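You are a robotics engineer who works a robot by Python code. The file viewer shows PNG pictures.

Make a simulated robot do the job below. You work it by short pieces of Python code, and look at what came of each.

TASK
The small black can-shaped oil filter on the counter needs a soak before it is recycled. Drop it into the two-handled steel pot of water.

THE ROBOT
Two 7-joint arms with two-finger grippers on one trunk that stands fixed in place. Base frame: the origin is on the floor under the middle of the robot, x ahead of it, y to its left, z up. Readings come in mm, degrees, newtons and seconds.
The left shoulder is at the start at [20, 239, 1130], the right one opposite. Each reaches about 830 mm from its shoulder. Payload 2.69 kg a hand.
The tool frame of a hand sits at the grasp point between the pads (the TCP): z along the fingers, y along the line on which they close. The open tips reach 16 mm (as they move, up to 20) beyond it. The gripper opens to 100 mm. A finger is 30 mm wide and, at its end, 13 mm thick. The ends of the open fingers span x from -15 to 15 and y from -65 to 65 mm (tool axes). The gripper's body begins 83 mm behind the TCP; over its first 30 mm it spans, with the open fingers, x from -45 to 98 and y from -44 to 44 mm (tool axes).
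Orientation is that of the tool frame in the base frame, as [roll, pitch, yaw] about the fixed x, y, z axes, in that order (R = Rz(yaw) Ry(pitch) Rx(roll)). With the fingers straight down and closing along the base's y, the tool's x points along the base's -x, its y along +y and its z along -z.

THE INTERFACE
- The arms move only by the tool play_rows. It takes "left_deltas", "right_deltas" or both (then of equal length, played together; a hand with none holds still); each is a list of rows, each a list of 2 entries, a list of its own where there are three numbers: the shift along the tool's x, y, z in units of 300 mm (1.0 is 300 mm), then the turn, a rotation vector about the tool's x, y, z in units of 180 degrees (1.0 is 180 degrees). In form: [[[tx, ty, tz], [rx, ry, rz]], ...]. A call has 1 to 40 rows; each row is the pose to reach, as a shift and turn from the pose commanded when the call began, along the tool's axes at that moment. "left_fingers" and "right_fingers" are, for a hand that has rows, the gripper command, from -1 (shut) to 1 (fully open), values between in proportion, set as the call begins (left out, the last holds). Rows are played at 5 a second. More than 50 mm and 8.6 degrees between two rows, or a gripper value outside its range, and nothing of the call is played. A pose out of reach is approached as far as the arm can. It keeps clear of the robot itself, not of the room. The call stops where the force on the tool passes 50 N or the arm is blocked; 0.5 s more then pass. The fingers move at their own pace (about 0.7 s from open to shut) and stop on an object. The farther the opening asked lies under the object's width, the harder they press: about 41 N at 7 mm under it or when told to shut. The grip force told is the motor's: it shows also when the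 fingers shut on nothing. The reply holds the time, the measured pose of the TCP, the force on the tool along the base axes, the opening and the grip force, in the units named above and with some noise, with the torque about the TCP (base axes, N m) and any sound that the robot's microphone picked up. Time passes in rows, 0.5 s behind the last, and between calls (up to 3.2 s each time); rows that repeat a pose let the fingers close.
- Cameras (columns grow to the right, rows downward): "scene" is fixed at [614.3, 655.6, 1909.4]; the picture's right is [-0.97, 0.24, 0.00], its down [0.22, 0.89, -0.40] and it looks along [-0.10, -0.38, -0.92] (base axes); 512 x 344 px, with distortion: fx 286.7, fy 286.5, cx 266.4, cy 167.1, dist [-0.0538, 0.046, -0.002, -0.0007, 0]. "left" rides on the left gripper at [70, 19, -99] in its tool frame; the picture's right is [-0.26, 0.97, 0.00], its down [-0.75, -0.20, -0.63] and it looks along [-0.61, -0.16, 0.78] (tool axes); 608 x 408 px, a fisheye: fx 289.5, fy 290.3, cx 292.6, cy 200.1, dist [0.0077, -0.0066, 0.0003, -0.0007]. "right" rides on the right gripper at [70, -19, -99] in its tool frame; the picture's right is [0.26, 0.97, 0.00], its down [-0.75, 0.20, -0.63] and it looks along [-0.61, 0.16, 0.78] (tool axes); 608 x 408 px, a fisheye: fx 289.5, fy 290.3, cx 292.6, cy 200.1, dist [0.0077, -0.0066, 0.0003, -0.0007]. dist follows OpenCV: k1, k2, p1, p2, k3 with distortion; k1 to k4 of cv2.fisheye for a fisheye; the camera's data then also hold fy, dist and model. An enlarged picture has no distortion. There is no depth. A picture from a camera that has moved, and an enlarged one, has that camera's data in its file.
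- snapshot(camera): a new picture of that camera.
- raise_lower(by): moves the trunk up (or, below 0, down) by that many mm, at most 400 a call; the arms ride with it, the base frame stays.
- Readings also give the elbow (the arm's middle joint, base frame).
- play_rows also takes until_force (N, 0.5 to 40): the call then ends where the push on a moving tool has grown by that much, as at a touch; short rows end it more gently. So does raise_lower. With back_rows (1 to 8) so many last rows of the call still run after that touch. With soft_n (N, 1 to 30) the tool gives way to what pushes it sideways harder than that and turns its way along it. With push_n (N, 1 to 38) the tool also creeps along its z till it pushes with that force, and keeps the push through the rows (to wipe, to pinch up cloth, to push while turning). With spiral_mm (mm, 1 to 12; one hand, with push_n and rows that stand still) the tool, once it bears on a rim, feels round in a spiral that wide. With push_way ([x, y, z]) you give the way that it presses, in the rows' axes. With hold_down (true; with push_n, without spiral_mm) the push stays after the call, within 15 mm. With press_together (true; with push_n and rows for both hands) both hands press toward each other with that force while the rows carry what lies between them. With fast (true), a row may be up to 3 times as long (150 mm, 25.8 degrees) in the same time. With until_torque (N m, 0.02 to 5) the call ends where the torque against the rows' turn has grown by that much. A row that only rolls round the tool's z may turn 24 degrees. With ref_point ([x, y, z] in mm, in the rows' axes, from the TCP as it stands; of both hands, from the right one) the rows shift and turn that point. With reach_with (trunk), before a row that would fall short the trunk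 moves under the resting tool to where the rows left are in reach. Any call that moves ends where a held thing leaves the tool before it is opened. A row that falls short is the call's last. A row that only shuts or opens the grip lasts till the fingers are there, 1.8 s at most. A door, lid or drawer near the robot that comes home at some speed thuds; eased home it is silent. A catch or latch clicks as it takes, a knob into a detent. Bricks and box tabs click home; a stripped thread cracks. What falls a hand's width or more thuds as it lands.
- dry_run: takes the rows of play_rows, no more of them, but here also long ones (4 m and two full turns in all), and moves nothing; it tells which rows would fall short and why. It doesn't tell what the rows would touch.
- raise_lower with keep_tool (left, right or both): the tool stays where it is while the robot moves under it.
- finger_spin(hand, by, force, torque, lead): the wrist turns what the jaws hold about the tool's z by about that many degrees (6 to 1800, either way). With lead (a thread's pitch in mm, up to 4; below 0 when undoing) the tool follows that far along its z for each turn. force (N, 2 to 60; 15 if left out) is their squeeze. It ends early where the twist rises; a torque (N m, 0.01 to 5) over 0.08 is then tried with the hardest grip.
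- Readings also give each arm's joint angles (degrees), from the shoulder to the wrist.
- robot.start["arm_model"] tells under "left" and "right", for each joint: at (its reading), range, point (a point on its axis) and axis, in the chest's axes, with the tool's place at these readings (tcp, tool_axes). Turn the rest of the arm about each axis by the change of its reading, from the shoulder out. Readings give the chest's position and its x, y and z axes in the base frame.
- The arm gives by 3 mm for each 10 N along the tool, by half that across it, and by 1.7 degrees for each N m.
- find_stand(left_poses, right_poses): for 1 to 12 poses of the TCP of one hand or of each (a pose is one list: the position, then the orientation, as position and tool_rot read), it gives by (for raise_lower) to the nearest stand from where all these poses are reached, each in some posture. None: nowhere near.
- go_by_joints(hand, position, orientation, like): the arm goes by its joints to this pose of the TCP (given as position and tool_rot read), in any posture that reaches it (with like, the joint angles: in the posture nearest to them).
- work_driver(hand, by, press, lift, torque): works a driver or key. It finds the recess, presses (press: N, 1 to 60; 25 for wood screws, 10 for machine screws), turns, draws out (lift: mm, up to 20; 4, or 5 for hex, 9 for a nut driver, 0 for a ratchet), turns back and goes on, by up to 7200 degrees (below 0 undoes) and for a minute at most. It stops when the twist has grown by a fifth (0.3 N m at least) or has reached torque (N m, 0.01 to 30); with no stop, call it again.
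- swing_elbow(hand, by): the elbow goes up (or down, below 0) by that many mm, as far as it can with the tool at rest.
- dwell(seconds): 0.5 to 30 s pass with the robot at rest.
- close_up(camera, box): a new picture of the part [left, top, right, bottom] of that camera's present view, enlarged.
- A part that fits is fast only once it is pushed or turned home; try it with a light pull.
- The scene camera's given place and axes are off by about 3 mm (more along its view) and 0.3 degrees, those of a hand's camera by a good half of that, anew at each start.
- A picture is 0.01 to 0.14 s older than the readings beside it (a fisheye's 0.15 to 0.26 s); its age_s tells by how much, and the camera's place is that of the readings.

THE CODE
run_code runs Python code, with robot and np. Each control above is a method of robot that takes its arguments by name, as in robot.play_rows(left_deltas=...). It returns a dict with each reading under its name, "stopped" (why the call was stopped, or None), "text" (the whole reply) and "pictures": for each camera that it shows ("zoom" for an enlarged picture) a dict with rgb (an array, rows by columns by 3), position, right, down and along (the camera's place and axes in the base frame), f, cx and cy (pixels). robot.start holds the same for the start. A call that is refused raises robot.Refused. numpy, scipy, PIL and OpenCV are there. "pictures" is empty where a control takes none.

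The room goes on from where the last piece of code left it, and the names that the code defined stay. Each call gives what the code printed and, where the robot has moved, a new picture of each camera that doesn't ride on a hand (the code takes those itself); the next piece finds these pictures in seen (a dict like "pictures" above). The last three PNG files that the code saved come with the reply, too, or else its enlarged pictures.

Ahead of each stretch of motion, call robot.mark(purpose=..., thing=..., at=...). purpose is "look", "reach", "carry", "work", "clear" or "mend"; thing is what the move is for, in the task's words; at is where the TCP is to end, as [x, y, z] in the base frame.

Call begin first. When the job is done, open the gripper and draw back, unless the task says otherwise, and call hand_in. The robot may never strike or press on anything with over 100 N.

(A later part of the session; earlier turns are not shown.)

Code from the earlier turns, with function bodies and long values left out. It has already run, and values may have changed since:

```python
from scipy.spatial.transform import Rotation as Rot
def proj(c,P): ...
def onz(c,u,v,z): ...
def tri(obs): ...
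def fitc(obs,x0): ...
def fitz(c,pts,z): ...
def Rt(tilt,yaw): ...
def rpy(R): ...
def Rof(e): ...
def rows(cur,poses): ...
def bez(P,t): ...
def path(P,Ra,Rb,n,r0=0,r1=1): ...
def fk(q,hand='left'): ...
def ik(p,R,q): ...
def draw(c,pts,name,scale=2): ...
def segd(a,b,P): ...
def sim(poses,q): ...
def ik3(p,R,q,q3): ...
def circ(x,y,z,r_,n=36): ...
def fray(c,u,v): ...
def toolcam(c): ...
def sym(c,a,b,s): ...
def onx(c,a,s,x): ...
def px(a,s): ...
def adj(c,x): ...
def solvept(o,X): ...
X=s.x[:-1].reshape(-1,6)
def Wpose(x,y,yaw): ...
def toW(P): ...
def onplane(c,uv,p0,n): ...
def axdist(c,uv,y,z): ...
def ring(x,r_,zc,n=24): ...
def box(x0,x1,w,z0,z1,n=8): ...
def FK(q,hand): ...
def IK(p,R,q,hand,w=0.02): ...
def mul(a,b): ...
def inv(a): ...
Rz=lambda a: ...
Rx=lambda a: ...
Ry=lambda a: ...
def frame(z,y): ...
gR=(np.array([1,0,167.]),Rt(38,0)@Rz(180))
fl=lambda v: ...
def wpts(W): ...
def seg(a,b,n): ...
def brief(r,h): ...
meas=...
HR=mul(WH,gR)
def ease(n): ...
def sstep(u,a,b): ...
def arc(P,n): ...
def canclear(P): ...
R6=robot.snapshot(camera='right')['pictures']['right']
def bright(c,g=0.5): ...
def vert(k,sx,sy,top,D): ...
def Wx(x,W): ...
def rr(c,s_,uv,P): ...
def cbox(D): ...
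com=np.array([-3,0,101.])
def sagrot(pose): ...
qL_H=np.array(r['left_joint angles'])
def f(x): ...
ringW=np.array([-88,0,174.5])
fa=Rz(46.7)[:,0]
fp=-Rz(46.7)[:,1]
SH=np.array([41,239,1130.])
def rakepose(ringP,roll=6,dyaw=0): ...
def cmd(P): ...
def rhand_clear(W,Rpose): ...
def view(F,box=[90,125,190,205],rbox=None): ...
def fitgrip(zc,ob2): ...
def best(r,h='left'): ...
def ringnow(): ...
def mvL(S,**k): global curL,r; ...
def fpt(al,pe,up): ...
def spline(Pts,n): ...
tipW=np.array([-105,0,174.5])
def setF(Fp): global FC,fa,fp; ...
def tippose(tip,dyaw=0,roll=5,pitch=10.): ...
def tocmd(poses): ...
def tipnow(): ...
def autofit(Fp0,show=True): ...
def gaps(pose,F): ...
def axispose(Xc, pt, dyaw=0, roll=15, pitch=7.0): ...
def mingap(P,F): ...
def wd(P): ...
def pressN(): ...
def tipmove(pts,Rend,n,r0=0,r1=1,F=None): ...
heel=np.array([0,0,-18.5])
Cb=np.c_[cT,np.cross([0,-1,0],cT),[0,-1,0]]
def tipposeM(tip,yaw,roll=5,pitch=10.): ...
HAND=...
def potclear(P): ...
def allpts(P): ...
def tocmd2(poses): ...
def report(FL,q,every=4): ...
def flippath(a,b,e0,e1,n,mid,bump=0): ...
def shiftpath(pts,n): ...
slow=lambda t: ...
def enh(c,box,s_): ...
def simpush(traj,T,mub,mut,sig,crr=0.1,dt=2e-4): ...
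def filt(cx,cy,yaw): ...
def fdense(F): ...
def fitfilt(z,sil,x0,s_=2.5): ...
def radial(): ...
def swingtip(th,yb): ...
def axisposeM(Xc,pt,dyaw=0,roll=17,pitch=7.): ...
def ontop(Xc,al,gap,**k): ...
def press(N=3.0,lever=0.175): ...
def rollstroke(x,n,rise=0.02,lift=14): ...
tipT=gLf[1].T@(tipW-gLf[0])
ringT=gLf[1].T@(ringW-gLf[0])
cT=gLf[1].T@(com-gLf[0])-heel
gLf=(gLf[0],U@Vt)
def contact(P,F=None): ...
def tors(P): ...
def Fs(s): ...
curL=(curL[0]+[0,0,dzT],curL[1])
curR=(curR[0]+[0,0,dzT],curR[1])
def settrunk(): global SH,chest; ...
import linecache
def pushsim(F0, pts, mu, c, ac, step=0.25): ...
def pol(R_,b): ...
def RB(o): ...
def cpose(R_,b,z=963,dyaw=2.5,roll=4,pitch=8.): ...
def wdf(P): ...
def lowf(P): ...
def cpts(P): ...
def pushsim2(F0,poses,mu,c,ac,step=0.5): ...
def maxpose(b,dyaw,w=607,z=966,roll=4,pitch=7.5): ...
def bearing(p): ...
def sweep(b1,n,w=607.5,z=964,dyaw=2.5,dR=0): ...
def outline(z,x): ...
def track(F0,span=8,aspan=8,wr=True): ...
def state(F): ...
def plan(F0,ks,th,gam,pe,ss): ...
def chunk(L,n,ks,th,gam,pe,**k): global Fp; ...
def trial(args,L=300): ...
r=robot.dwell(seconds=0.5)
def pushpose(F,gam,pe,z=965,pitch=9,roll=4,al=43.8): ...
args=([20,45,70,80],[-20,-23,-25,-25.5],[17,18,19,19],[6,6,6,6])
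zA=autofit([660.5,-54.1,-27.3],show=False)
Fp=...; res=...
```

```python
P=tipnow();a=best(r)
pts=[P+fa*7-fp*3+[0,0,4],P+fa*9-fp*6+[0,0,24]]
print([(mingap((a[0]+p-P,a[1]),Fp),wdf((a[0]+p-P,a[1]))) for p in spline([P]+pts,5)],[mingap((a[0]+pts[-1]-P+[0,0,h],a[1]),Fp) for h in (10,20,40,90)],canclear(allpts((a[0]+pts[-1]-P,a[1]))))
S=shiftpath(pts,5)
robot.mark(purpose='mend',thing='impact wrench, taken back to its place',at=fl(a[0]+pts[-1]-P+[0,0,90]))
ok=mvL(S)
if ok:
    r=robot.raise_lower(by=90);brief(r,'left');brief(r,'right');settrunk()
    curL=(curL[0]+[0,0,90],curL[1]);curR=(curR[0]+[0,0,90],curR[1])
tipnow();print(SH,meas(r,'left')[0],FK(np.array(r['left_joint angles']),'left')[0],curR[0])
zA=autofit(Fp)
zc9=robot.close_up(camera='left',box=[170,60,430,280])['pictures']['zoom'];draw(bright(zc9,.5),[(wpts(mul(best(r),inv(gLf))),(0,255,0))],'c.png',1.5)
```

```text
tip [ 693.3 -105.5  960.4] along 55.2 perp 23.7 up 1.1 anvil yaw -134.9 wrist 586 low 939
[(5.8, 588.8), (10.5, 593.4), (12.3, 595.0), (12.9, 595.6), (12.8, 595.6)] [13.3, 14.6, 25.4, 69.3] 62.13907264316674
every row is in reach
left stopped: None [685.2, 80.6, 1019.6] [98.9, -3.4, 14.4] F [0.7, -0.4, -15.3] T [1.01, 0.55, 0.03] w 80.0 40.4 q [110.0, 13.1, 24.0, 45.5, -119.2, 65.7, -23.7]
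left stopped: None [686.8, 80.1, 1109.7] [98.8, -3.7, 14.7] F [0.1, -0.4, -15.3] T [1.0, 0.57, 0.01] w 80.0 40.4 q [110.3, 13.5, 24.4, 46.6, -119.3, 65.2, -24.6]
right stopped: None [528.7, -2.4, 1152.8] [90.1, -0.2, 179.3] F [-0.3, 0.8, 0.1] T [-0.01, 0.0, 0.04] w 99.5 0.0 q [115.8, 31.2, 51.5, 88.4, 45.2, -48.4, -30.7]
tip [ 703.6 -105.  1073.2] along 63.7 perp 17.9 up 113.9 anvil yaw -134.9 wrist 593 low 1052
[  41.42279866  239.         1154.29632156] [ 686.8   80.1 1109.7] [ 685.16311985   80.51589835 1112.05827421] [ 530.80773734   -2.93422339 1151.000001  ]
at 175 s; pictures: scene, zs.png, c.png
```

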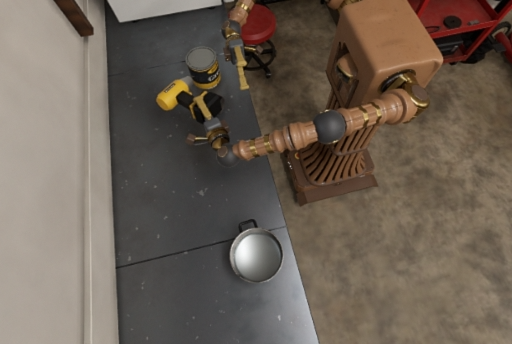

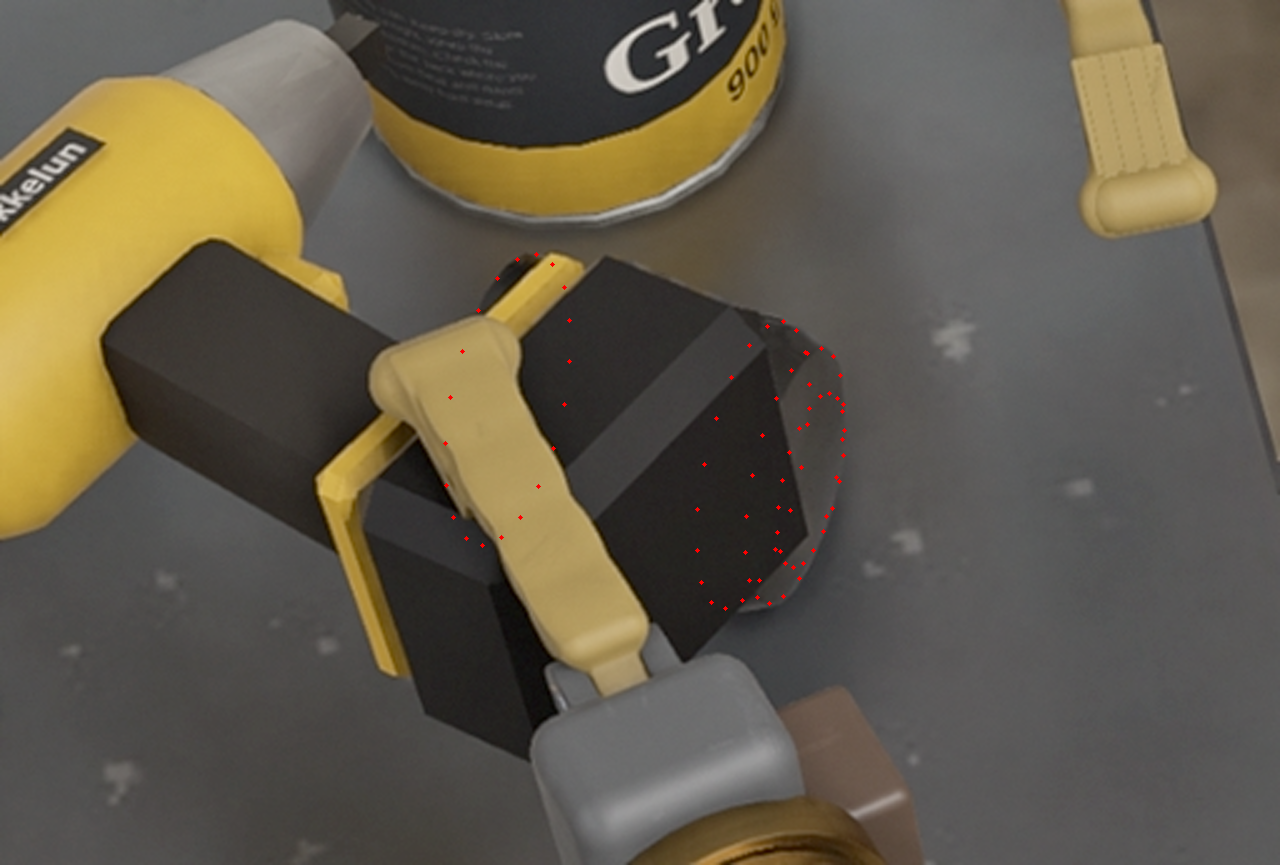

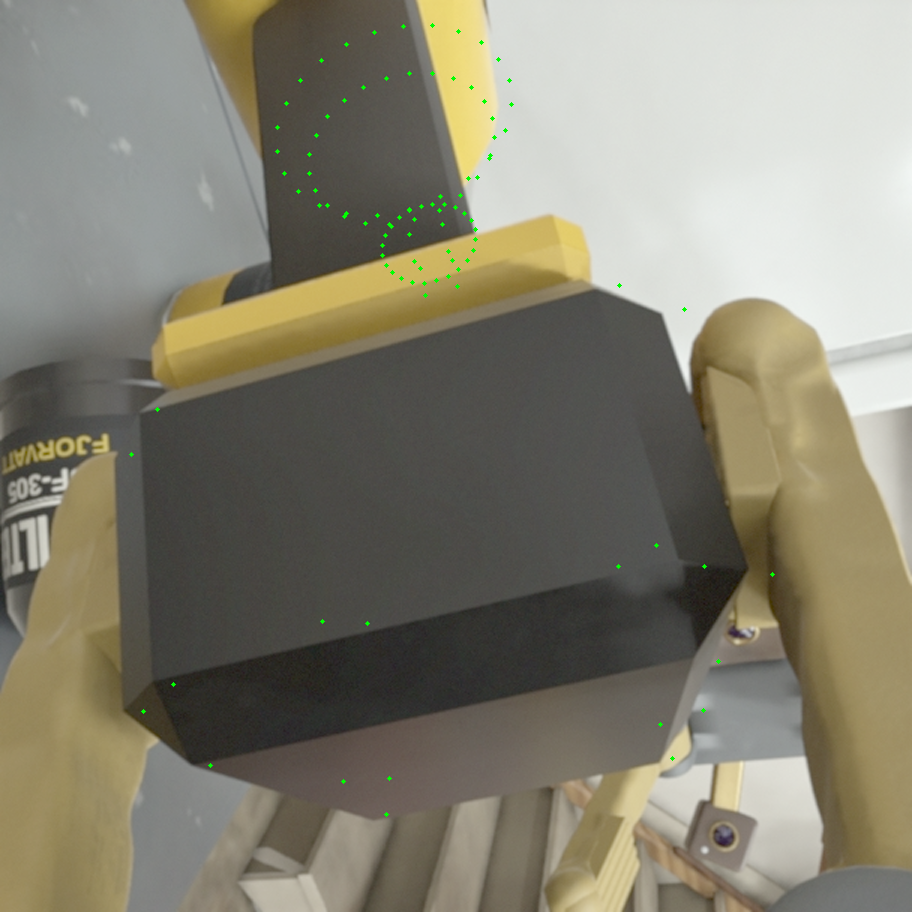

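```python
g9=fitgrip(zc9,[(('r',1,-1,1),(140,412)),(('r',1,1,1),(596,290)),(('r',1,-1,0),(155,682)),(('r',1,1,0),(679,561)),(('s',1,-1,0),(124,709)),(('s',1,1,1),(661,313)),(('s',1,1,0),(747,569)),(('b',1,-1,0),(193,763)),(('b',1,1,0),(693,656)),(('b',-1,1,0),(661,760)),(('b',-1,-1,0),(374,819))])
def setgrip(g):
    global gLf,tipT,ringT,cT,Cb
    U,_,Vt=np.linalg.svd(g[1]);gLf=(g[0],U@Vt)
    tipT=gLf[1].T@(tipW-gLf[0]);ringT=gLf[1].T@(ringW-gLf[0])
    cT=gLf[1].T@(com-gLf[0])-heel;cT[1]=0;cT/=np.linalg.norm(cT);Cb=np.c_[cT,np.cross([0,-1,0],cT),[0,-1,0]]
setgrip(g9)
gRt=(np.array([1,0,171.5]),gR[1])
HR2=(np.array([500,5,1155.]),Rz(4)@HR[1]);WH2=mul(HR2,inv(gRt));HL5=mul(WH2,gLf);print(np.round(HL5[0]),np.round(rpy(HL5[1]),1),wdf(HL5),tors(HL5))
preR2=(HR2[0]-HR2[1][:,2]*85,HR2[1])
a=best(r)
e0=Rot.from_matrix(a[1]@Cb).as_euler('ZYX',degrees=True);e1=Rot.from_matrix(HL5[1]@Cb).as_euler('ZYX',degrees=True)
e1=np.array([e1[0]+180,180-e1[1],(e1[2]+360)%360-180]);print(e0,e1)
def flip2(a,b,e0,e1,n,mid,u0=.1,u1=.62):
    h0=a[0]+a[1]@heel;h1=b[0]+b[1]@heel;S=[];us=np.linspace(0,1,600)
    def Rat(u): return Rot.from_euler('ZYX',[e0[0]+(e1[0]-e0[0])*sstep(u,u0,u1),e0[1]+(e1[1]-e0[1])*u,e0[2]*(1-sstep(u,0,.3))+e1[2]*sstep(u,.8,1)],degrees=True)
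    RR=[Rat(u) for u in us];s=np.r_[0,np.cumsum([(x*y.inv()).magnitude() for x,y in zip(RR[1:],RR[:-1])])];s/=s[-1]
    v=np.minimum(1,np.minimum(np.arange(1,n+1),np.arange(n,0,-1))/6.);t=np.cumsum(v)/v.sum()
    for t_,u in zip(t,np.interp(t,s,us)):
        R=Rat(u).as_matrix()@Cb.T
        h=h0*(1-t_)+h1*t_+(np.array(mid)-(h0+h1)/2)*np.sin(np.pi*t_)
        S.append((h-R@heel,R))
    return S
HANDR=HAND*[1,-1,1]
def filtclear(Q): return round(np.linalg.norm(Q[:,None]-filt(*Fp)[None],axis=2).min())
def rep2(SL,SR,every=2):
    q=np.array(r['left_joint angles'])
    for i,(P,Pr) in enumerate(zip(SL,SR)):
        q,e=IK(*P,q,'left')
        if i%every==every-1:
            Q=allpts(P);print(' ',i,np.round(P[0]),wd(P),'low',round(Q[:,2].min()),'pot',potclear(Q),'can',round(canclear(Q)),'filt',filtclear(Q),'rh',round(np.linalg.norm(Q[:,None]-(Pr[0]+HANDR@Pr[1].T)[None],axis=2).min()),np.round(q),round(e,1),tors(P))
FL2=flip2(a,HL5,e0,e1,40,[555,215,1215])
SR=seg(curR,preR2,14)+[preR2]*26
rep2(FL2,SR)
print(robot.dry_run(left_deltas=rows(curL,tocmd2(FL2)),right_deltas=rows(curR,SR))['text'])
print(rpy(curL[1]),rpy(cmd(a)[1]),rpy(a[1]))
```

```text
grip [19.1  0.  30.5] [-0.4  0.7 -0.2] 0.28
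[ 566.  131. 1155.] [-92.5  -0.  175. ] 550.8 -0.01
[ -64.62844703    7.9464697  -174.68339982] [ 74.9293113  177.52928843 179.53774325]
  1 [ 682.   85. 1113.] 590 low 1040 pot 181 can 69 filt 49 rh 89 [ 113.   13.   21.   48. -123.   64.  -25.] 0.0 -0.24
  3 [ 671.   98. 1120.] 582 low 1023 pot 211 can 89 filt 26 rh 93 [ 119.   13.   18.   52. -129.   63.  -34.] 0.0 -0.58
  5 [ 654.  116. 1132.] 568 low 1001 pot 247 can 131 filt 34 rh 116 [ 127.   13.   15.   59. -138.   59.  -52.] 0.0 -1.01
  7 [ 637.  137. 1146.] 546 low 995 pot 246 can 157 filt 52 rh 151 [ 136.   14.   14.   68. -147.   53.  -73.] 0.0 -1.21
  9 [ 622.  156. 1159.] 519 low 1001 pot 255 can 177 filt 88 rh 147 [ 144.   14.   14.   78. -157.   43.  -91.] 0.0 -1.09
  11 [ 608.  173. 1171.] 490 low 1018 pot 243 can 187 filt 113 rh 138 [ 152.   11.   10.   87. -164.   33. -109.] 0.0 -0.64
  13 [ 595.  192. 1181.] 478 low 1027 pot 240 can 227 filt 115 rh 171 [ 158.   -5.   -1.   90. -164.   32. -119.] 0.0 -0.03
  15 [ 579.  207. 1188.] 515 low 1018 pot 164 can 273 filt 145 rh 157 [ 153.  -20.  -14.   79. -164.   54.  -92.] 0.0 0.0
  17 [ 564.  215. 1193.] 561 low 1013 pot 144 can 302 filt 169 rh 167 [ 144.  -21.  -23.   62. -164.   80.  -69.] 0.0 0.0
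  19 [ 552.  217. 1197.] 595 low 1011 pot 189 can 310 filt 180 rh 214 [ 135.  -14.  -26.   45. -159.  102.  -46.] 0.0 -0.0
  21 [ 545.  212. 1199.] 604 low 1020 pot 248 can 292 filt 167 rh 207 [ 131.   -5.  -23.   38. -147.  112.  -25.] 0.0 0.0
  23 [ 540.  203. 1202.] 609 low 1061 pot 258 can 243 filt 146 rh 132 [ 126.   11.    6.   35. -150.  115.  -15.] 0.0 0.0
  25 [ 538.  197. 1201.] 605 low 1081 pot 250 can 229 filt 165 rh 106 [ 124.   17.   17.   37. -150.  113.  -33.] 0.0 -0.42
  27 [ 540.  190. 1195.] 596 low 1066 pot 240 can 235 filt 167 rh 85 [ 126.   19.   22.   44. -154.  106.  -61.] 0.0 -0.96
  29 [ 544.  180. 1187.] 584 low 1059 pot 229 can 222 filt 154 rh 68 [ 127.   23.   27.   51. -158.   97.  -88.] 0.0 -1.3
  31 [ 549.  169. 1179.] 569 low 1063 pot 218 can 201 filt 123 rh 66 [ 127.   28.   33.   58. -161.   88. -115.] 0.0 -1.33
  33 [ 555.  155. 1170.] 557 low 1080 pot 217 can 166 filt 111 rh 50 [ 123.   33.   41.   64. -162.   79. -142.] 0.0 -1.03
  35 [ 561.  143. 1161.] 551 low 1100 pot 191 can 149 filt 123 rh 43 [ 117.   37.   50.   66. -162.   74. -168.] 0.0 -0.54
  37 [ 565.  134. 1156.] 550 low 1096 pot 162 can 149 filt 143 rh 40 [ 110.   36.   61.   60. -164.   76. -172.] 49.3 -0.15
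  39 [ 566.  131. 1155.] 551 low 1096 pot 145 can 155 filt 155 rh 43 [ 106.   34.   67.   54. -164.   80. -172.] 73.8 -0.01
left hand would fall short: row 17, 18, 19, 20, 21, 22, 23, 24, 25, 26, 27, 38, 39, 40 (row 17: the arm would meet the robot's body; short by 9.0 mm and 15.0 degrees; another posture of the arm reaches the last pose; with reach_with the robot looks for a place from which the rows are in reach)
[97.97401998 -3.28457515 15.3373604 ] [96.89312938 -4.2394597  14.74040742] [98.77386894 -3.78982097 14.60872149]
at 175 s; pictures: scene
```

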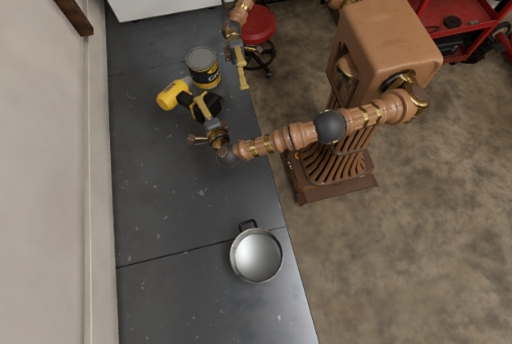

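```python
Cb2=Cb@np.diag([1,-1,-1])
def flip2(a,b,n,m1,m2,u0=.3,u1=.7,lead=3):
    e0=Rot.from_matrix(a[1]@Cb2).as_euler('ZYX',degrees=True);e1=Rot.from_matrix(b[1]@Cb2).as_euler('ZYX',degrees=True)
    e1=np.array([e1[0]+180,180-e1[1],(e1[2]+360)%360-180])
    h0=a[0]+a[1]@heel;h1=b[0]+b[1]@heel;S=[];us=np.linspace(0,1,600)
    def Rat(u): return Rot.from_euler('ZYX',[e0[0]+(e1[0]-e0[0])*sstep(u,u0,u1),e0[1]+(e1[1]-e0[1])*u,e0[2]*(1-sstep(u,0,.3))+e1[2]*sstep(u,.8,1)],degrees=True)
    RR=[Rat(u) for u in us];s=np.r_[0,np.cumsum([(x*y.inv()).magnitude() for x,y in zip(RR[1:],RR[:-1])])];s/=s[-1]
    v=np.minimum(1,np.minimum(np.maximum(np.arange(1,n+1)-lead,0)/5.,np.arange(n,0,-1)/5.));t=np.cumsum(v)/v.sum()
    v=np.minimum(1,np.minimum(np.arange(1,n+1),np.arange(n,0,-1))/4.);t2=np.cumsum(v)/v.sum()
    for t_,u in zip(t2,np.interp(t,s,us)):
        R=Rat(u).as_matrix()@Cb2.T
        S.append((bez([h0,np.array(m1),np.array(m2),h1],t_)-R@heel,R))
    print('max step',max(np.degrees(Rot.from_matrix(x[1]@y[1].T).magnitude()) for x,y in zip(S[1:],S[:-1])))
    return S
FL2=flip2(a,HL5,40,[540,230,1210],[500,170,1210],lead=1)
rep2(FL2,SR)
try: print(robot.dry_run(left_deltas=rows(curL,tocmd2(FL2)),right_deltas=rows(curR,SR))['text'])
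except Exception as e: print(e)
```

```text
max step 7.466750571680096
  1 [ 678.   88. 1116.] 586 low 1052 pot 168 can 71 filt 64 rh 91 [ 113.   15.   23.   50. -120.   65.  -25.] 0.0 -0.13
  3 [ 659.  105. 1126.] 571 low 1043 pot 192 can 85 filt 55 rh 101 [ 121.   15.   18.   58. -124.   64.  -20.] 0.0 -0.12
  5 [ 638.  122. 1135.] 564 low 1020 pot 242 can 116 filt 32 rh 110 [ 128.   12.   10.   61. -131.   65.   -9.] 0.0 -0.07
  7 [ 619.  138. 1143.] 566 low 997 pot 259 can 161 filt 30 rh 115 [ 133.    6.    2.   60. -138.   71.    3.] 0.0 -0.02
  9 [ 601.  152. 1149.] 575 low 982 pot 266 can 213 filt 73 rh 145 [ 135.    0.   -4.   56. -145.   79.   13.] 0.0 -0.0
  11 [ 587.  162. 1156.] 568 low 978 pot 238 can 249 filt 106 rh 167 [ 139.   -5.  -10.   59. -147.   79.   24.] 0.0 0.0
  13 [ 574.  170. 1162.] 560 low 979 pot 203 can 269 filt 128 rh 172 [ 141.   -9.  -14.   63. -147.   80.   37.] 0.0 0.0
  15 [ 563.  175. 1167.] 556 low 982 pot 181 can 281 filt 144 rh 173 [ 143.  -13.  -18.   64. -146.   81.   50.] 0.0 -0.0
  17 [ 554.  177. 1171.] 555 low 985 pot 170 can 287 filt 153 rh 177 [ 143.  -15.  -21.   65. -145.   84.   64.] 0.0 -0.0
  19 [ 546.  178. 1173.] 555 low 987 pot 175 can 289 filt 156 rh 175 [ 142.  -17.  -24.   65. -143.   87.   77.] 0.0 0.0
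  21 [ 540.  176. 1174.] 556 low 990 pot 193 can 286 filt 155 rh 169 [ 142.  -17.  -26.   64. -140.   90.   91.] 0.0 -0.0
  23 [ 536.  173. 1174.] 555 low 993 pot 221 can 276 filt 148 rh 168 [ 141.  -18.  -28.   65. -137.   93.  104.] 0.0 0.0
  25 [ 534.  169. 1173.] 551 low 996 pot 254 can 261 filt 136 rh 166 [ 141.  -18.  -29.   66. -133.   93.  117.] 0.0 -0.0
  27 [ 535.  164. 1171.] 543 low 999 pot 270 can 242 filt 118 rh 149 [ 141.  -17.  -30.   69. -127.   93.  128.] 0.0 -0.0
  29 [ 538.  157. 1168.] 532 low 1006 pot 275 can 216 filt 95 rh 125 [ 142.  -16.  -30.   73. -121.   91.  138.] 0.0 0.0
  31 [ 542.  150. 1166.] 529 low 1026 pot 272 can 180 filt 80 rh 84 [ 140.  -11.  -26.   74. -114.   92.  141.] 0.0 -0.0
  33 [ 547.  142. 1163.] 534 low 1055 pot 261 can 154 filt 93 rh 48 [ 136.   -5.  -22.   73. -109.   96.  141.] 0.0 -0.0
  35 [ 554.  136. 1161.] 540 low 1089 pot 207 can 145 filt 125 rh 31 [ 131.    1.  -16.   70. -103.  100.  143.] 0.0 -0.01
  37 [ 562.  132. 1157.] 547 low 1097 pot 163 can 150 filt 146 rh 37 [126.   5. -12.  68. -98. 103. 144.] 0.0 -0.01
  39 [ 566.  131. 1155.] 551 low 1096 pot 145 can 155 filt 155 rh 43 [124.   6. -10.  66. -96. 104. 145.] 0.0 -0.01
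left hand would fall short: row 37, 38, 39, 40 (row 37: joint 5, 7 at its end (1 is at the shoulder); short by 2.0 mm and 16.0 degrees; another posture of the arm reaches the last pose; with reach_with the robot looks for a place from which the rows are in reach)
at 175 s; pictures: scene
```

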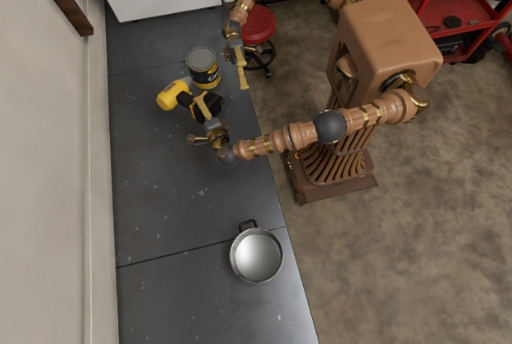

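```python
print(qL_H)
d=robot.dry_run(left_deltas=rows(curL,tocmd2(FL2[:34])));print({k:v for k,v in d.items() if k!='pictures'})
print(robot.dry_run(left_deltas=rows(curL,tocmd2(FL2)))['text'])
def hopose(pos,yaw,up):
    HR_=(np.array(pos,float),Rz(yaw)@HR[1]);W=mul(HR_,inv(gRt));L=mul(W,gLf);c=L[1]@cT;ax=np.cross([0,0,1],c);ax/=np.linalg.norm(ax)
    HR_=(HR_[0],Rot.from_rotvec(ax*np.radians(up)).as_matrix()@HR_[1]);return HR_,mul(mul(HR_,inv(gRt)),gLf)
for pos,yaw,up in (([500,5,1155],4,12),([500,5,1130],4,20),([520,20,1155],18,0),([520,20,1140],18,12),([540,20,1140],4,10),([460,40,1155],12,0),([500,5,1220],4,0),([500,5,1100],4,0)):
    HR_,HL_=hopose(pos,yaw,up)
    F_=flip2(a,HL_,40,[540,230,1220],[500,170,1210],lead=1)
    print(pos,yaw,up,np.round(HL_[0]),wd(HL_),robot.dry_run(left_deltas=rows(curL,tocmd2(F_)))['text'][:170],'|',robot.dry_run(right_deltas=rows(curR,seg(curR,HR_,8)))['text'][:80])
```

```text
[ 89.1  28.3  74.9  44.5  14.4 -79.5 -12.3]
{'stopped': None, 'text': 'every row is in reach', 'every row is in reach': ''}
left hand would fall short: row 37, 38, 39, 40 (row 37: joint 5, 7 at its end (1 is at the shoulder); short by 2.0 mm and 16.0 degrees; another posture of the arm reaches the last pose; with reach_with the robot looks for a place from which the rows are in reach)
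max step 7.19608244664159
[500, 5, 1155] 4 12 [ 565.  128. 1184.] 553 every row is in reach | every row is in reach
max step 7.017540458016428
[500, 5, 1130] 4 20 [ 564.  123. 1177.] 550 every row is in reach | every row is in reach
max step 7.830702795305737
[520, 20, 1155] 18 0 [ 554.  158. 1155.] 495 left hand would fall short: row 36, 37, 38, 39, 40 (row 36: joint 5, 7 at its end (1 is at the shoulder); short by 1.0 mm and 15.0 degrees; another posture of the arm rea | every row is in reach
max step 7.563847832341759
[520, 20, 1140] 18 12 [ 554.  155. 1169.] 497 left hand would fall short: row 38, 39, 40 (row 38: joint 5, 7 at its end (1 is at the shoulder); short by 1.0 mm and 13.0 degrees; another posture of the arm reaches the | every row is in reach
max step 7.240978798315388
[540, 20, 1140] 4 10 [ 605.  144. 1164.] 592 every row is in reach | every row is in reach
max step 7.674088587272486
[460, 40, 1155] 12 0 [ 508.  174. 1155.] 477 left hand would fall short: row 37, 38, 39, 40 (row 37: joint 5, 7 at its end (1 is at the shoulder); short by 1.0 mm and 18.0 degrees; another posture of the arm reaches | every row is in reach
max step 7.466750571680096
[500, 5, 1220] 4 0 [ 566.  131. 1220.] 556 left hand would fall short: row 37, 38, 39, 40 (row 37: joint 5, 7 at its end (1 is at the shoulder); short by 1.0 mm and 9.0 degrees; another posture of the arm reaches  | every row is in reach
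max step 7.466750571680096
[500, 5, 1100] 4 0 [ 566.  131. 1100.] 553 left hand would fall short: row 37, 38, 39, 40 (row 37: joint 5, 7 at its end (1 is at the shoulder); short by 2.0 mm and 20.0 degrees; another posture of the arm reaches | every row is in reach
at 175 s; pictures: scene
```

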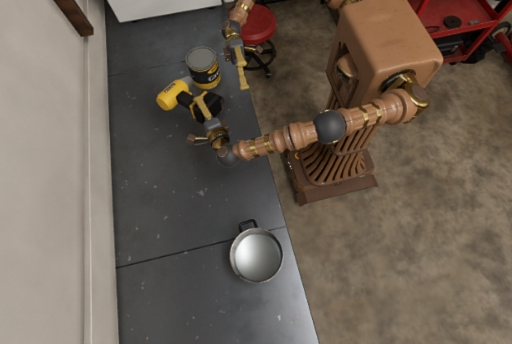

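```python
HR2,HL5=hopose([500,10,1160],2,18);preR2=(HR2[0]-HR2[1][:,2]*100,HR2[1])
SR=seg(curR,preR2,16)+[preR2]*24
FL2=flip2(a,HL5,40,[545,235,1235],[505,185,1215],lead=1)
rep2(FL2,SR)
print([round(canclear(P[0]+HANDR@P[1].T)) for P in SR[:17:4]],np.round(preR2[0]),np.round(rpy(preR2[1])),[rhand_clear(mul(P,inv(gLf)),preR2) for P in FL2[-10:]])
print(robot.dry_run(left_deltas=rows(curL,tocmd2(FL2)),right_deltas=rows(curR,SR))['text'])
print(IK(*HR2,np.array(r['right_joint angles']),'right'))
```

```text
max step 7.00950389273654
  1 [ 678.   88. 1117.] 586 low 1054 pot 169 can 72 filt 66 rh 90 [ 113.   15.   23.   50. -120.   65.  -24.] 0.0 -0.13
  3 [ 660.  106. 1131.] 572 low 1049 pot 193 can 88 filt 61 rh 93 [ 121.   16.   18.   57. -124.   64.  -20.] 0.0 -0.12
  5 [ 640.  124. 1143.] 566 low 1031 pot 243 can 115 filt 44 rh 108 [ 128.   13.   10.   60. -130.   66.   -9.] 0.0 -0.07
  7 [ 622.  140. 1153.] 568 low 1012 pot 261 can 157 filt 39 rh 96 [ 133.    7.    3.   59. -137.   71.    3.] 0.0 -0.01
  9 [ 605.  155. 1161.] 574 low 998 pot 268 can 206 filt 69 rh 113 [ 136.    2.   -3.   56. -143.   78.   12.] 0.0 0.0
  11 [ 591.  166. 1170.] 562 low 997 pot 245 can 235 filt 96 rh 141 [ 141.   -3.   -8.   62. -145.   76.   23.] 0.0 -0.0
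  13 [ 579.  174. 1177.] 550 low 999 pot 211 can 255 filt 114 rh 161 [ 145.   -7.  -13.   67. -144.   75.   35.] 0.0 -0.0
  15 [ 569.  180. 1183.] 543 low 1001 pot 187 can 269 filt 129 rh 174 [ 147.  -11.  -17.   69. -143.   75.   47.] 0.0 -0.0
  17 [ 560.  183. 1188.] 540 low 1003 pot 171 can 279 filt 141 rh 181 [ 148.  -15.  -20.   70. -142.   77.   60.] 0.0 0.0
  19 [ 553.  185. 1191.] 540 low 1006 pot 167 can 287 filt 149 rh 184 [ 148.  -17.  -24.   70. -141.   79.   73.] 0.0 0.0
  21 [ 547.  184. 1193.] 542 low 1007 pot 176 can 290 filt 153 rh 183 [ 147.  -19.  -27.   70. -140.   82.   86.] 0.0 -0.0
  23 [ 543.  182. 1195.] 545 low 1009 pot 196 can 287 filt 153 rh 180 [ 146.  -20.  -29.   69. -138.   85.  100.] 0.0 0.0
  25 [ 541.  178. 1196.] 547 low 1011 pot 223 can 280 filt 147 rh 174 [ 145.  -21.  -31.   68. -135.   88.  113.] 0.0 0.0
  27 [ 541.  172. 1196.] 547 low 1014 pot 254 can 269 filt 136 rh 163 [ 144.  -21.  -32.   68. -132.   90.  125.] 0.0 -0.0
  29 [ 543.  166. 1196.] 544 low 1019 pot 280 can 252 filt 120 rh 145 [ 144.  -20.  -33.   69. -127.   90.  137.] 0.0 -0.0
  31 [ 546.  157. 1197.] 545 low 1032 pot 288 can 217 filt 100 rh 106 [ 143.  -16.  -31.   68. -122.   92.  144.] 0.0 0.0
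  33 [ 551.  147. 1198.] 552 low 1056 pot 296 can 179 filt 95 rh 67 [ 140.  -10.  -26.   66. -116.   96.  146.] 0.0 -0.0
  35 [ 557.  137. 1200.] 558 low 1087 pot 288 can 159 filt 117 rh 46 [ 136.   -4.  -22.   63. -110.  100.  148.] 0.0 -0.01
  37 [ 565.  130. 1202.] 564 low 1112 pot 275 can 153 filt 141 rh 48 [ 133.   -1.  -18.   61. -106.  102.  151.] 0.0 -0.01
  39 [ 568.  127. 1203.] 566 low 1123 pot 263 can 155 filt 152 rh 53 [ 131.    0.  -16.   60. -104.  102.  152.] 0.0 -0.01
[85, 73, 60, 44, 41] [ 503.  -86. 1131.] [  73.    6. -180.] [(108, 199), (91, 181), (74, 163), (61, 148), (51, 136), (45, 126), (42, 121), (44, 118), (47, 116), (48, 115)]
every row is in reach
(array([103.53717925,  33.70978813,  62.07930577,  92.49994603,
        53.32197721, -52.96145142, -50.28007098]), np.float64(0.0042133271713827945))
at 175 s; pictures: scene
```

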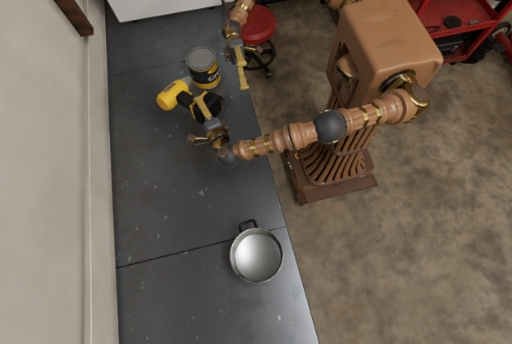

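```python
SL=tocmd2(FL2)
robot.mark(purpose='mend',thing='impact wrench, taken back to its place',at=fl(HL5[0]))
r=robot.play_rows(left_deltas=rows(curL,SL),right_deltas=rows(curR,SR));print(r['text'])
if r['stopped'] is None: curL,curR=SL[-1],SR[-1]
else: curL,curR=meas(r,'left'),meas(r,'right')
settrunk();Wn=mul(best(r),inv(gLf))
R9=robot.snapshot(camera='right')['pictures']['right'];draw(R9,[(wpts(Wn),(0,255,0))],'R9.png',2)
zc10=robot.close_up(camera='left',box=[170,60,430,280])['pictures']['zoom'];draw(bright(zc10,.5),[],'c.png',1.5)
z=adj(robot.close_up(camera='scene',box=[180,30,320,150])['pictures']['zoom'],X[0]);draw(bright(z,.7),[(wpts(Wn),(0,255,0)),(filt(*Fp),(255,0,0))],'zs.png',2.5)
```

```text
time: 183.8
left_position: [568.7, 126.5, 1202.2]
left_tool_rot: [-109.3, 1.7, 171.9]
left_contact_force: [0.5, -0.6, -15.7]
left_torque: [1.07, -0.4, 0.0]
left_gripper_width: 80.0
left_finger_force: 40.5
left_joint angles: [130.8, 2.4, -12.5, 58.6, -106.6, 101.8, 153.9]
left_elbow: [282.2, 259.4, 1343.0]
right_position: [502.0, -86.2, 1130.4]
right_tool_rot: [73.1, 5.2, -179.7]
right_contact_force: [0.1, 0.6, 0.3]
right_torque: [0.03, 0.01, 0.02]
right_gripper_width: 99.5
right_finger_force: 0.0
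right_joint angles: [104.2, 43.5, 55.7, 91.0, 45.8, -63.9, -45.2]
right_elbow: [268.8, -441.2, 1197.8]
left joints allow a turn about the tool's z of: [340.0, -10.0]
right joints allow a turn about the tool's z of: [230.0, -180.0]
trunk travel left (down, up): [-379.0, 311.0]
chest position: [22.1, 0.6, 1151.7]
chest axes: [[0.9998, 0.0, -0.0187], [0.0, 1.0, -0.0001], [0.0187, 0.0001, 0.9998]]
at 184 s; pictures: scene, R9.png, c.png, zs.png
```

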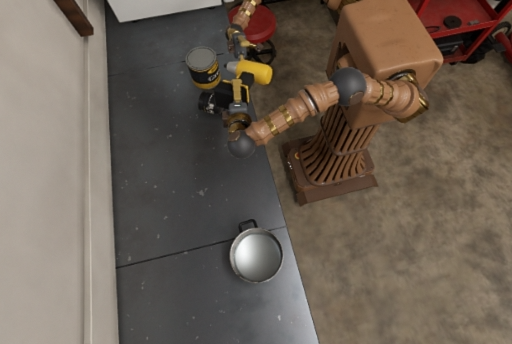

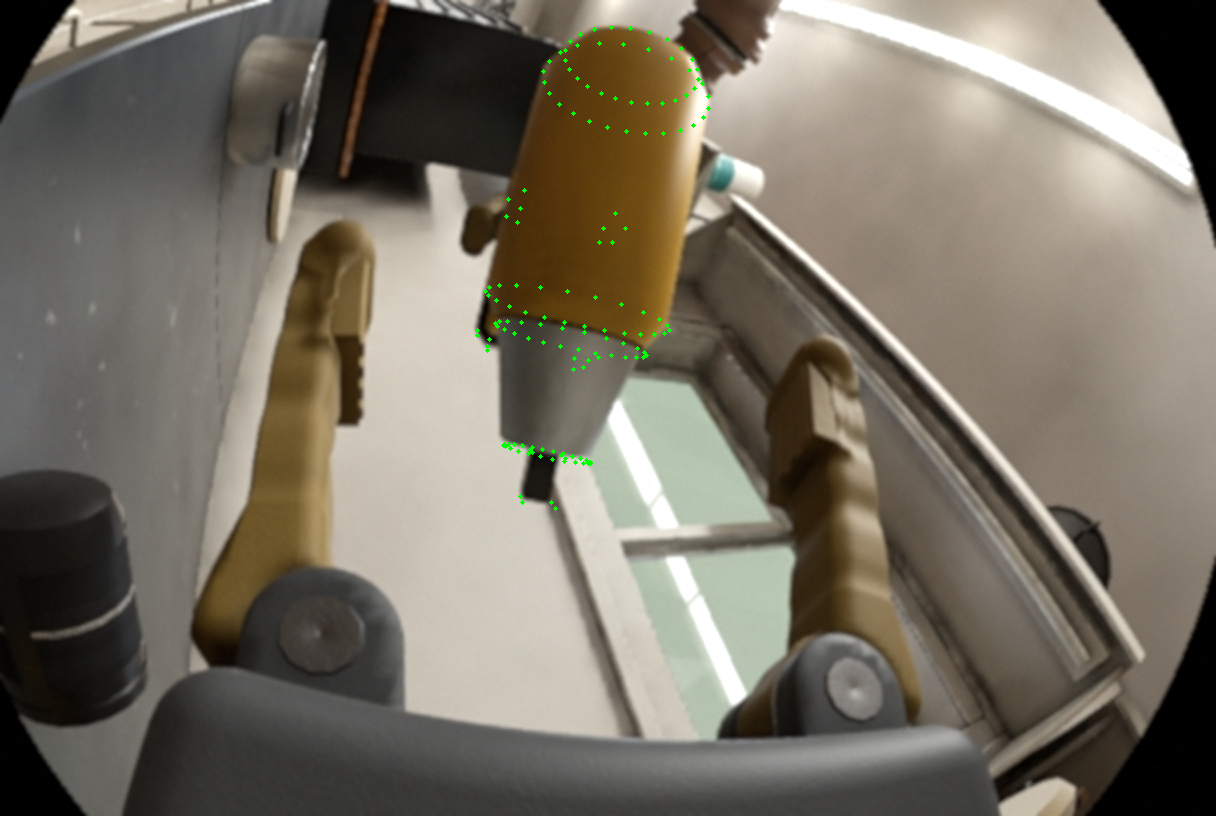

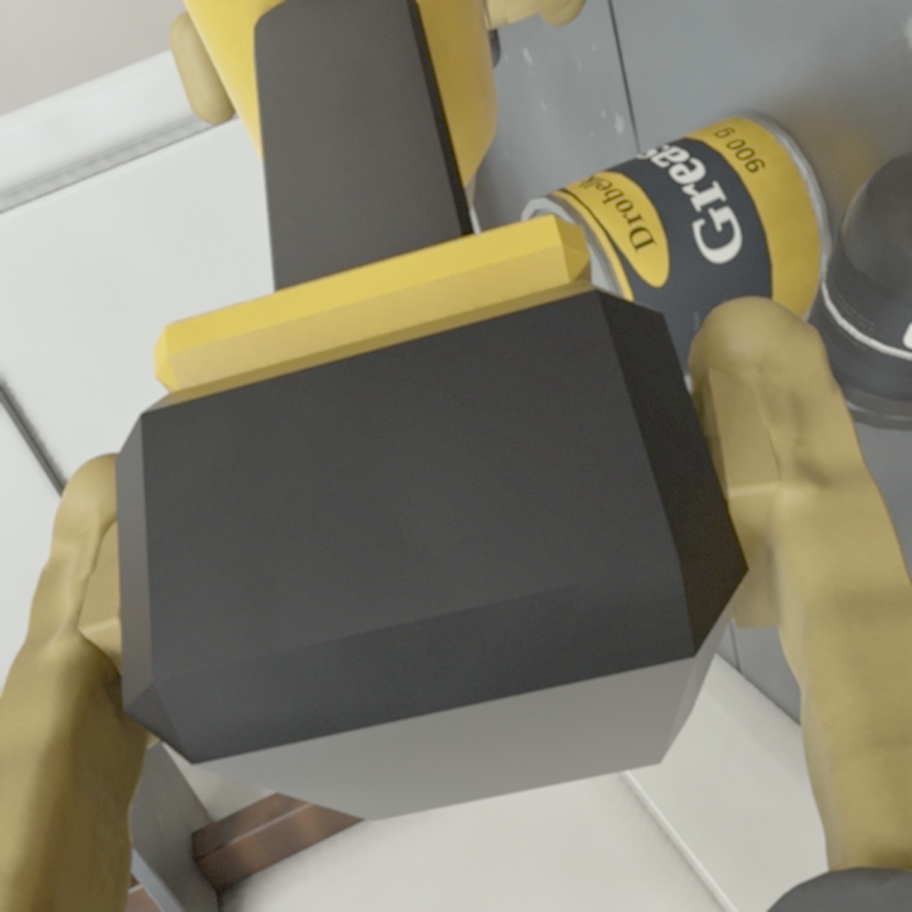

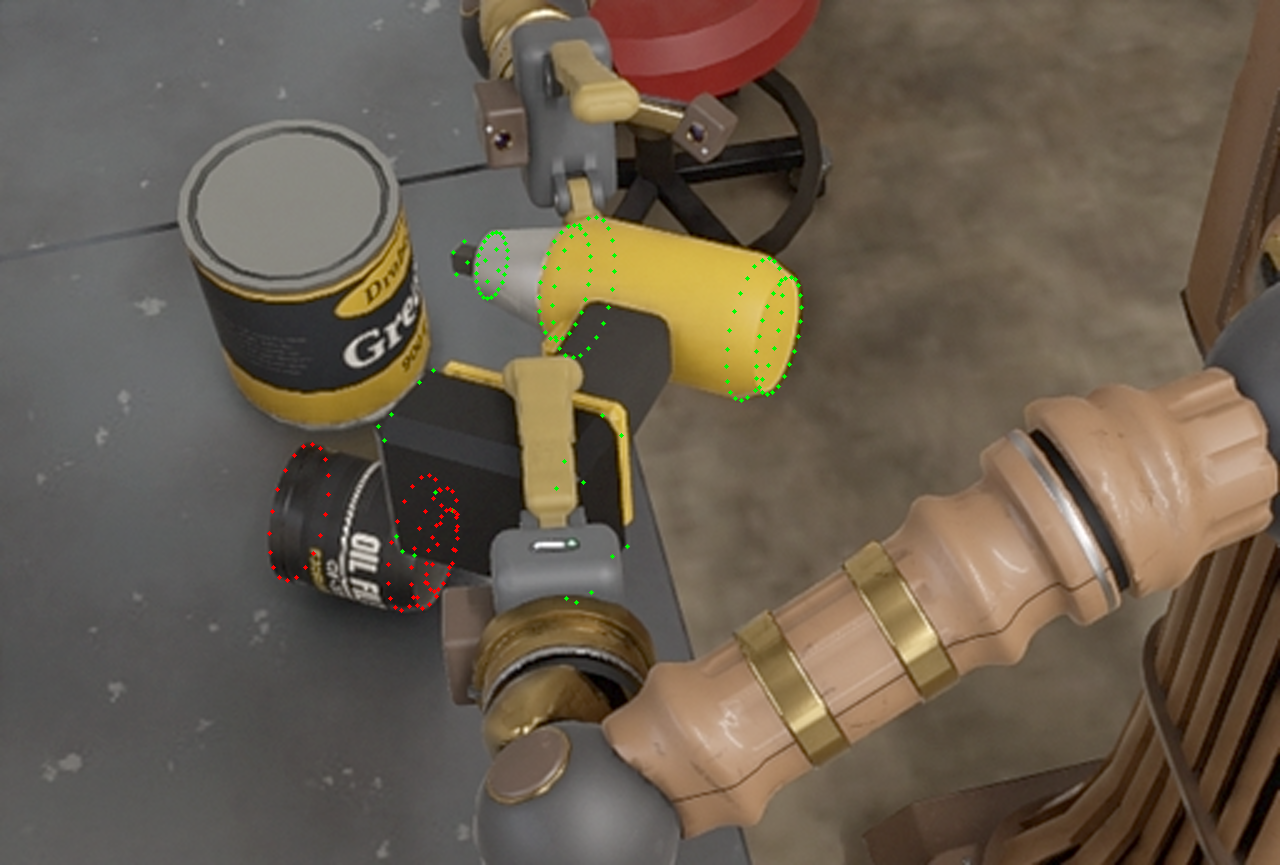

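```python
gRt=(np.array([2,0,169.]),gR[1])
HR3=mul(mul(best(r),inv(gLf)),gRt);print(np.round(HR3[0],1),np.round(rpy(HR3[1]),1))
B=seg(curR,HR3,7)
d=robot.dry_run(right_deltas=rows(curR,B))['text'];print(d);assert d.startswith('every')
robot.mark(purpose='mend',thing='impact wrench, taken back to its place',at=fl(HR3[0]))
r=robot.play_rows(right_deltas=rows(curR,B));brief(r,'right');brief(r,'left')
assert r['stopped'] is None and np.linalg.norm(r['right_contact_force'])<4
curR=HR3
r=robot.play_rows(right_deltas=rows(curR,[curR]),right_fingers=-1);brief(r,'right');brief(r,'left')
Wn=mul(best(r),inv(gLf));gR2=mul(inv(Wn),meas(r,'right'));print(np.round(gR2[0],1),np.round(rpy(gR2[1]),1))
R10=robot.snapshot(camera='right')['pictures']['right'];draw(R10,[(wpts(Wn),(0,255,0))],'R10.png',1.5);draw(R6,[],'R6b.png',1.5)
z=adj(robot.close_up(camera='scene',box=[205,40,295,110])['pictures']['zoom'],X[0]);draw(bright(z,.7),[(wpts(Wn),(0,255,0))],'zs.png',2.5)
```

```text
[ 498.2   12.  1164.1] [ 73.6   4.  179.5]
every row is in reach
right stopped: None [496.9, 12.4, 1166.0] [73.5, 3.9, 179.7] F [-0.4, 0.7, 0.1] T [0.01, 0.03, 0.0] w 99.5 0.0 q [104.8, 34.5, 62.5, 94.8, 54.4, -50.4, -49.4]
left stopped: None [568.5, 126.4, 1202.4] [-109.3, 1.8, 171.9] F [0.2, -0.1, -16.9] T [1.03, -0.45, -0.01] w 80.0 40.9 q [130.8, 2.4, -12.5, 58.6, -106.6, 101.8, 153.9]
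right stopped: None [497.4, 12.2, 1165.5] [74.2, 3.7, -179.9] F [-0.36, 0.22, 0.08] T [-0.11, -0.07, 0.02] w 63.6 40.7 q [105.3, 34.4, 62.0, 94.5, 53.9, -50.5, -48.5]
left stopped: None [568.6, 126.6, 1202.0] [-108.7, 1.7, 172.2] F [0.39, -0.36, -14.77] T [1.1, -0.35, 0.2] w 80.0 40.8 q [130.8, 2.6, -12.4, 59.0, -106.3, 101.7, 153.7]
[  3.4  -0.4 169.3] [-179.7  -38.2   -0.4]
at 187 s; pictures: scene, R10.png, R6b.png, zs.png
```

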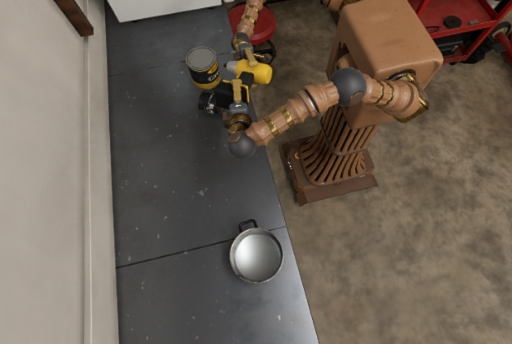

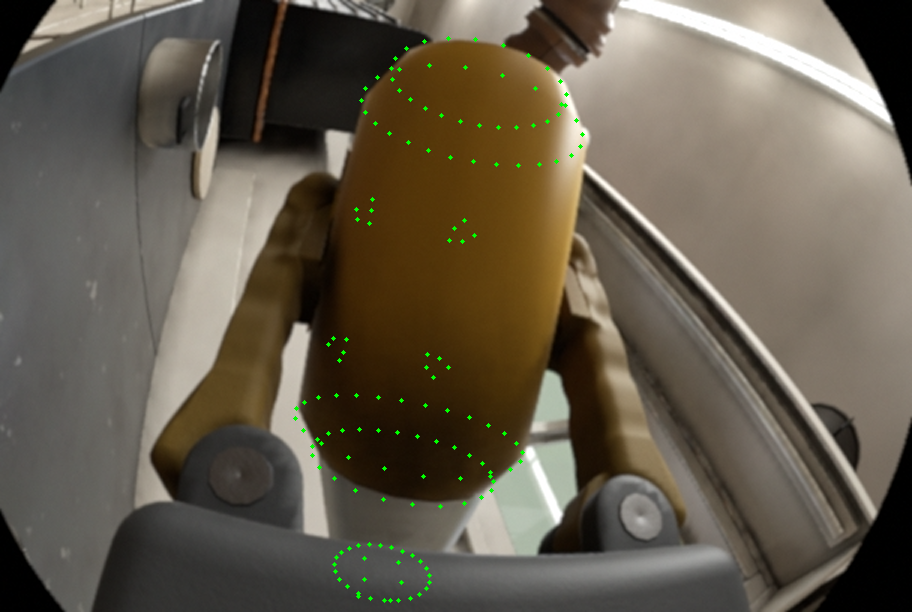

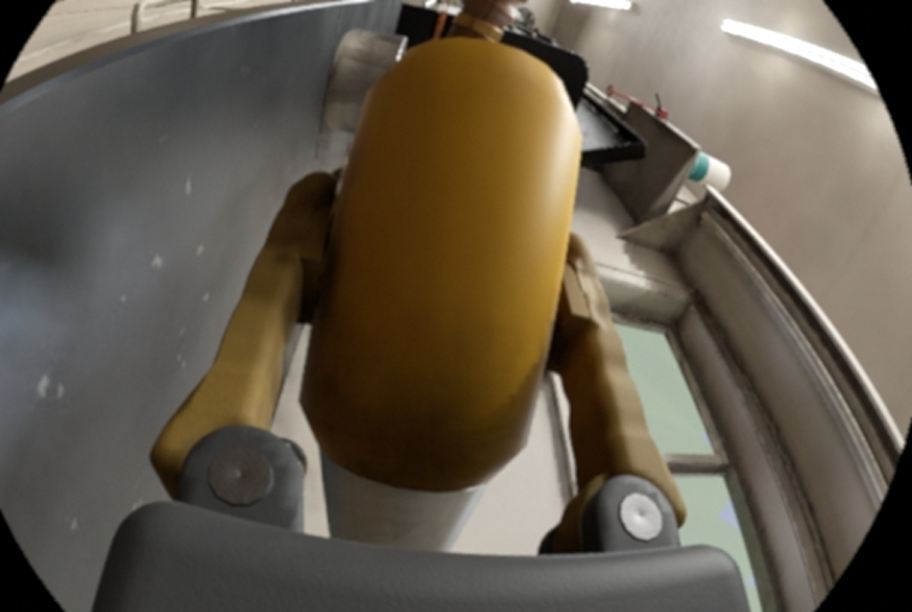

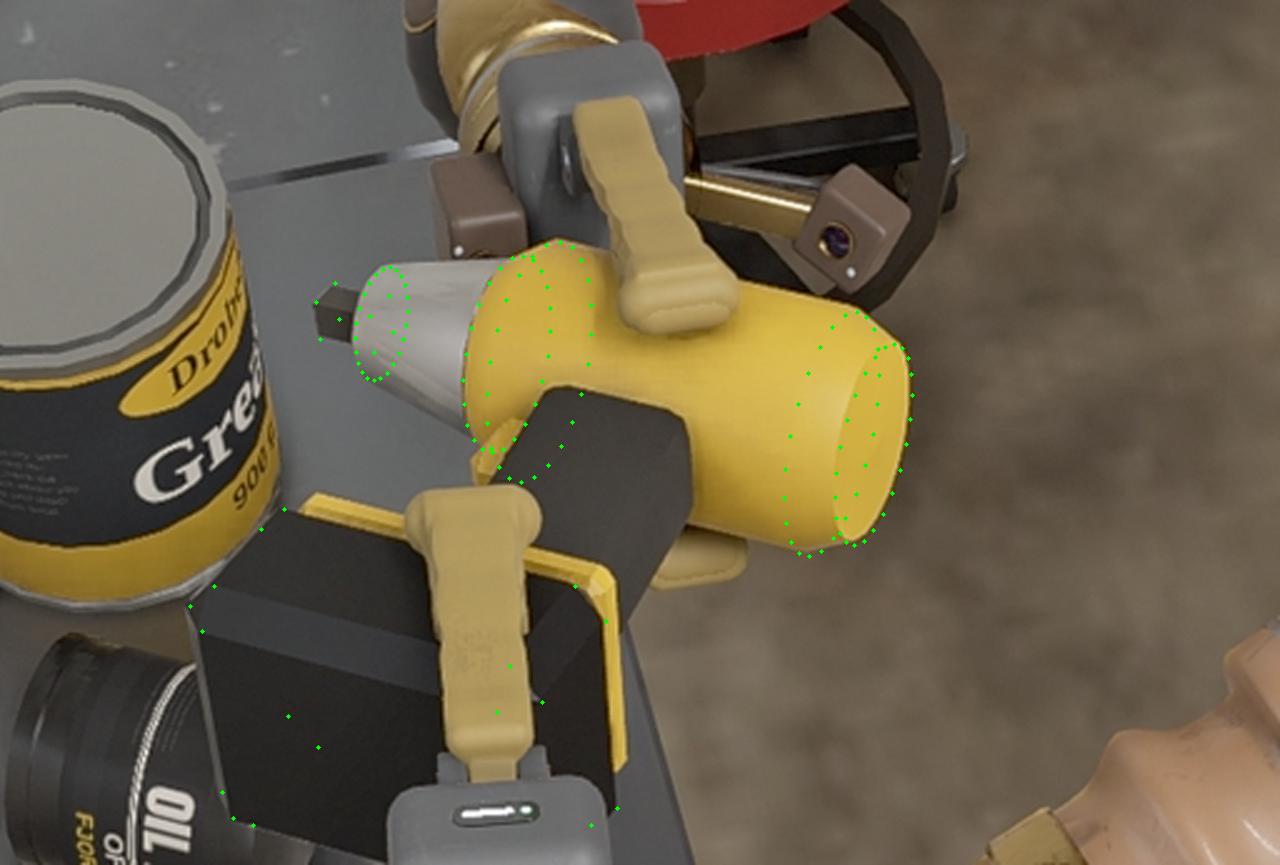

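```python
def tauR(P):
    W=mul(P,inv(gR2));return np.cross((W[0]+W[1]@com-P[0])/1000,[0,0,-15.6])
def cmdR(P): return P[0]+[0,0,3],Rot.from_rotvec(np.radians(-1.7*tauR(P))).as_matrix()@P[1]
HR4=cmdR(curR);HL6=(curL[0]-[0,0,3],Rot.from_rotvec(np.radians(1.7*sagrot(best(r)))).as_matrix()@curL[1])
print(tauR(curR))
r=robot.play_rows(left_deltas=rows(curL,seg(curL,HL6,2)+[HL6]),right_deltas=rows(curR,seg(curR,HR4,2)+[HR4]),left_fingers=1);brief(r,'right');brief(r,'left')
assert r['stopped'] is None
curL,curR=HL6,HR4
Wn=mul(meas(r,'right'),inv(gR2))
zc11=robot.close_up(camera='left',box=[170,60,430,280])['pictures']['zoom'];draw(bright(zc11,.5),[(wpts(Wn),(0,255,0))],'c.png',1.5)
R11=robot.snapshot(camera='right')['pictures']['right'];draw(R11,[(wpts(Wn),(0,255,0))],'R10.png',1.5)
print(np.round(curL[0],1),np.round(rpy(curL[1]),1))
```

```text
[-0.73840552  0.72669269  0.        ]
right stopped: None [497.5, 13.7, 1163.9] [73.7, 4.0, -180.0] F [0.0, -0.6, -15.3] T [-0.7, 0.7, 0.03] w 63.6 40.7 q [104.9, 34.3, 62.2, 94.4, 54.0, -50.7, -49.0]
left stopped: None [569.3, 125.1, 1197.3] [-110.1, 1.9, 171.7] F [-0.4, 0.8, 0.9] T [-0.01, -0.04, -0.04] w 100.0 0.0 q [130.7, 2.0, -12.9, 58.9, -106.9, 101.6, 153.1]
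[ 568.3  128.1 1190. ] [-109.1    2.   172.5]
at 188 s; pictures: scene, c.png, R10.png
```

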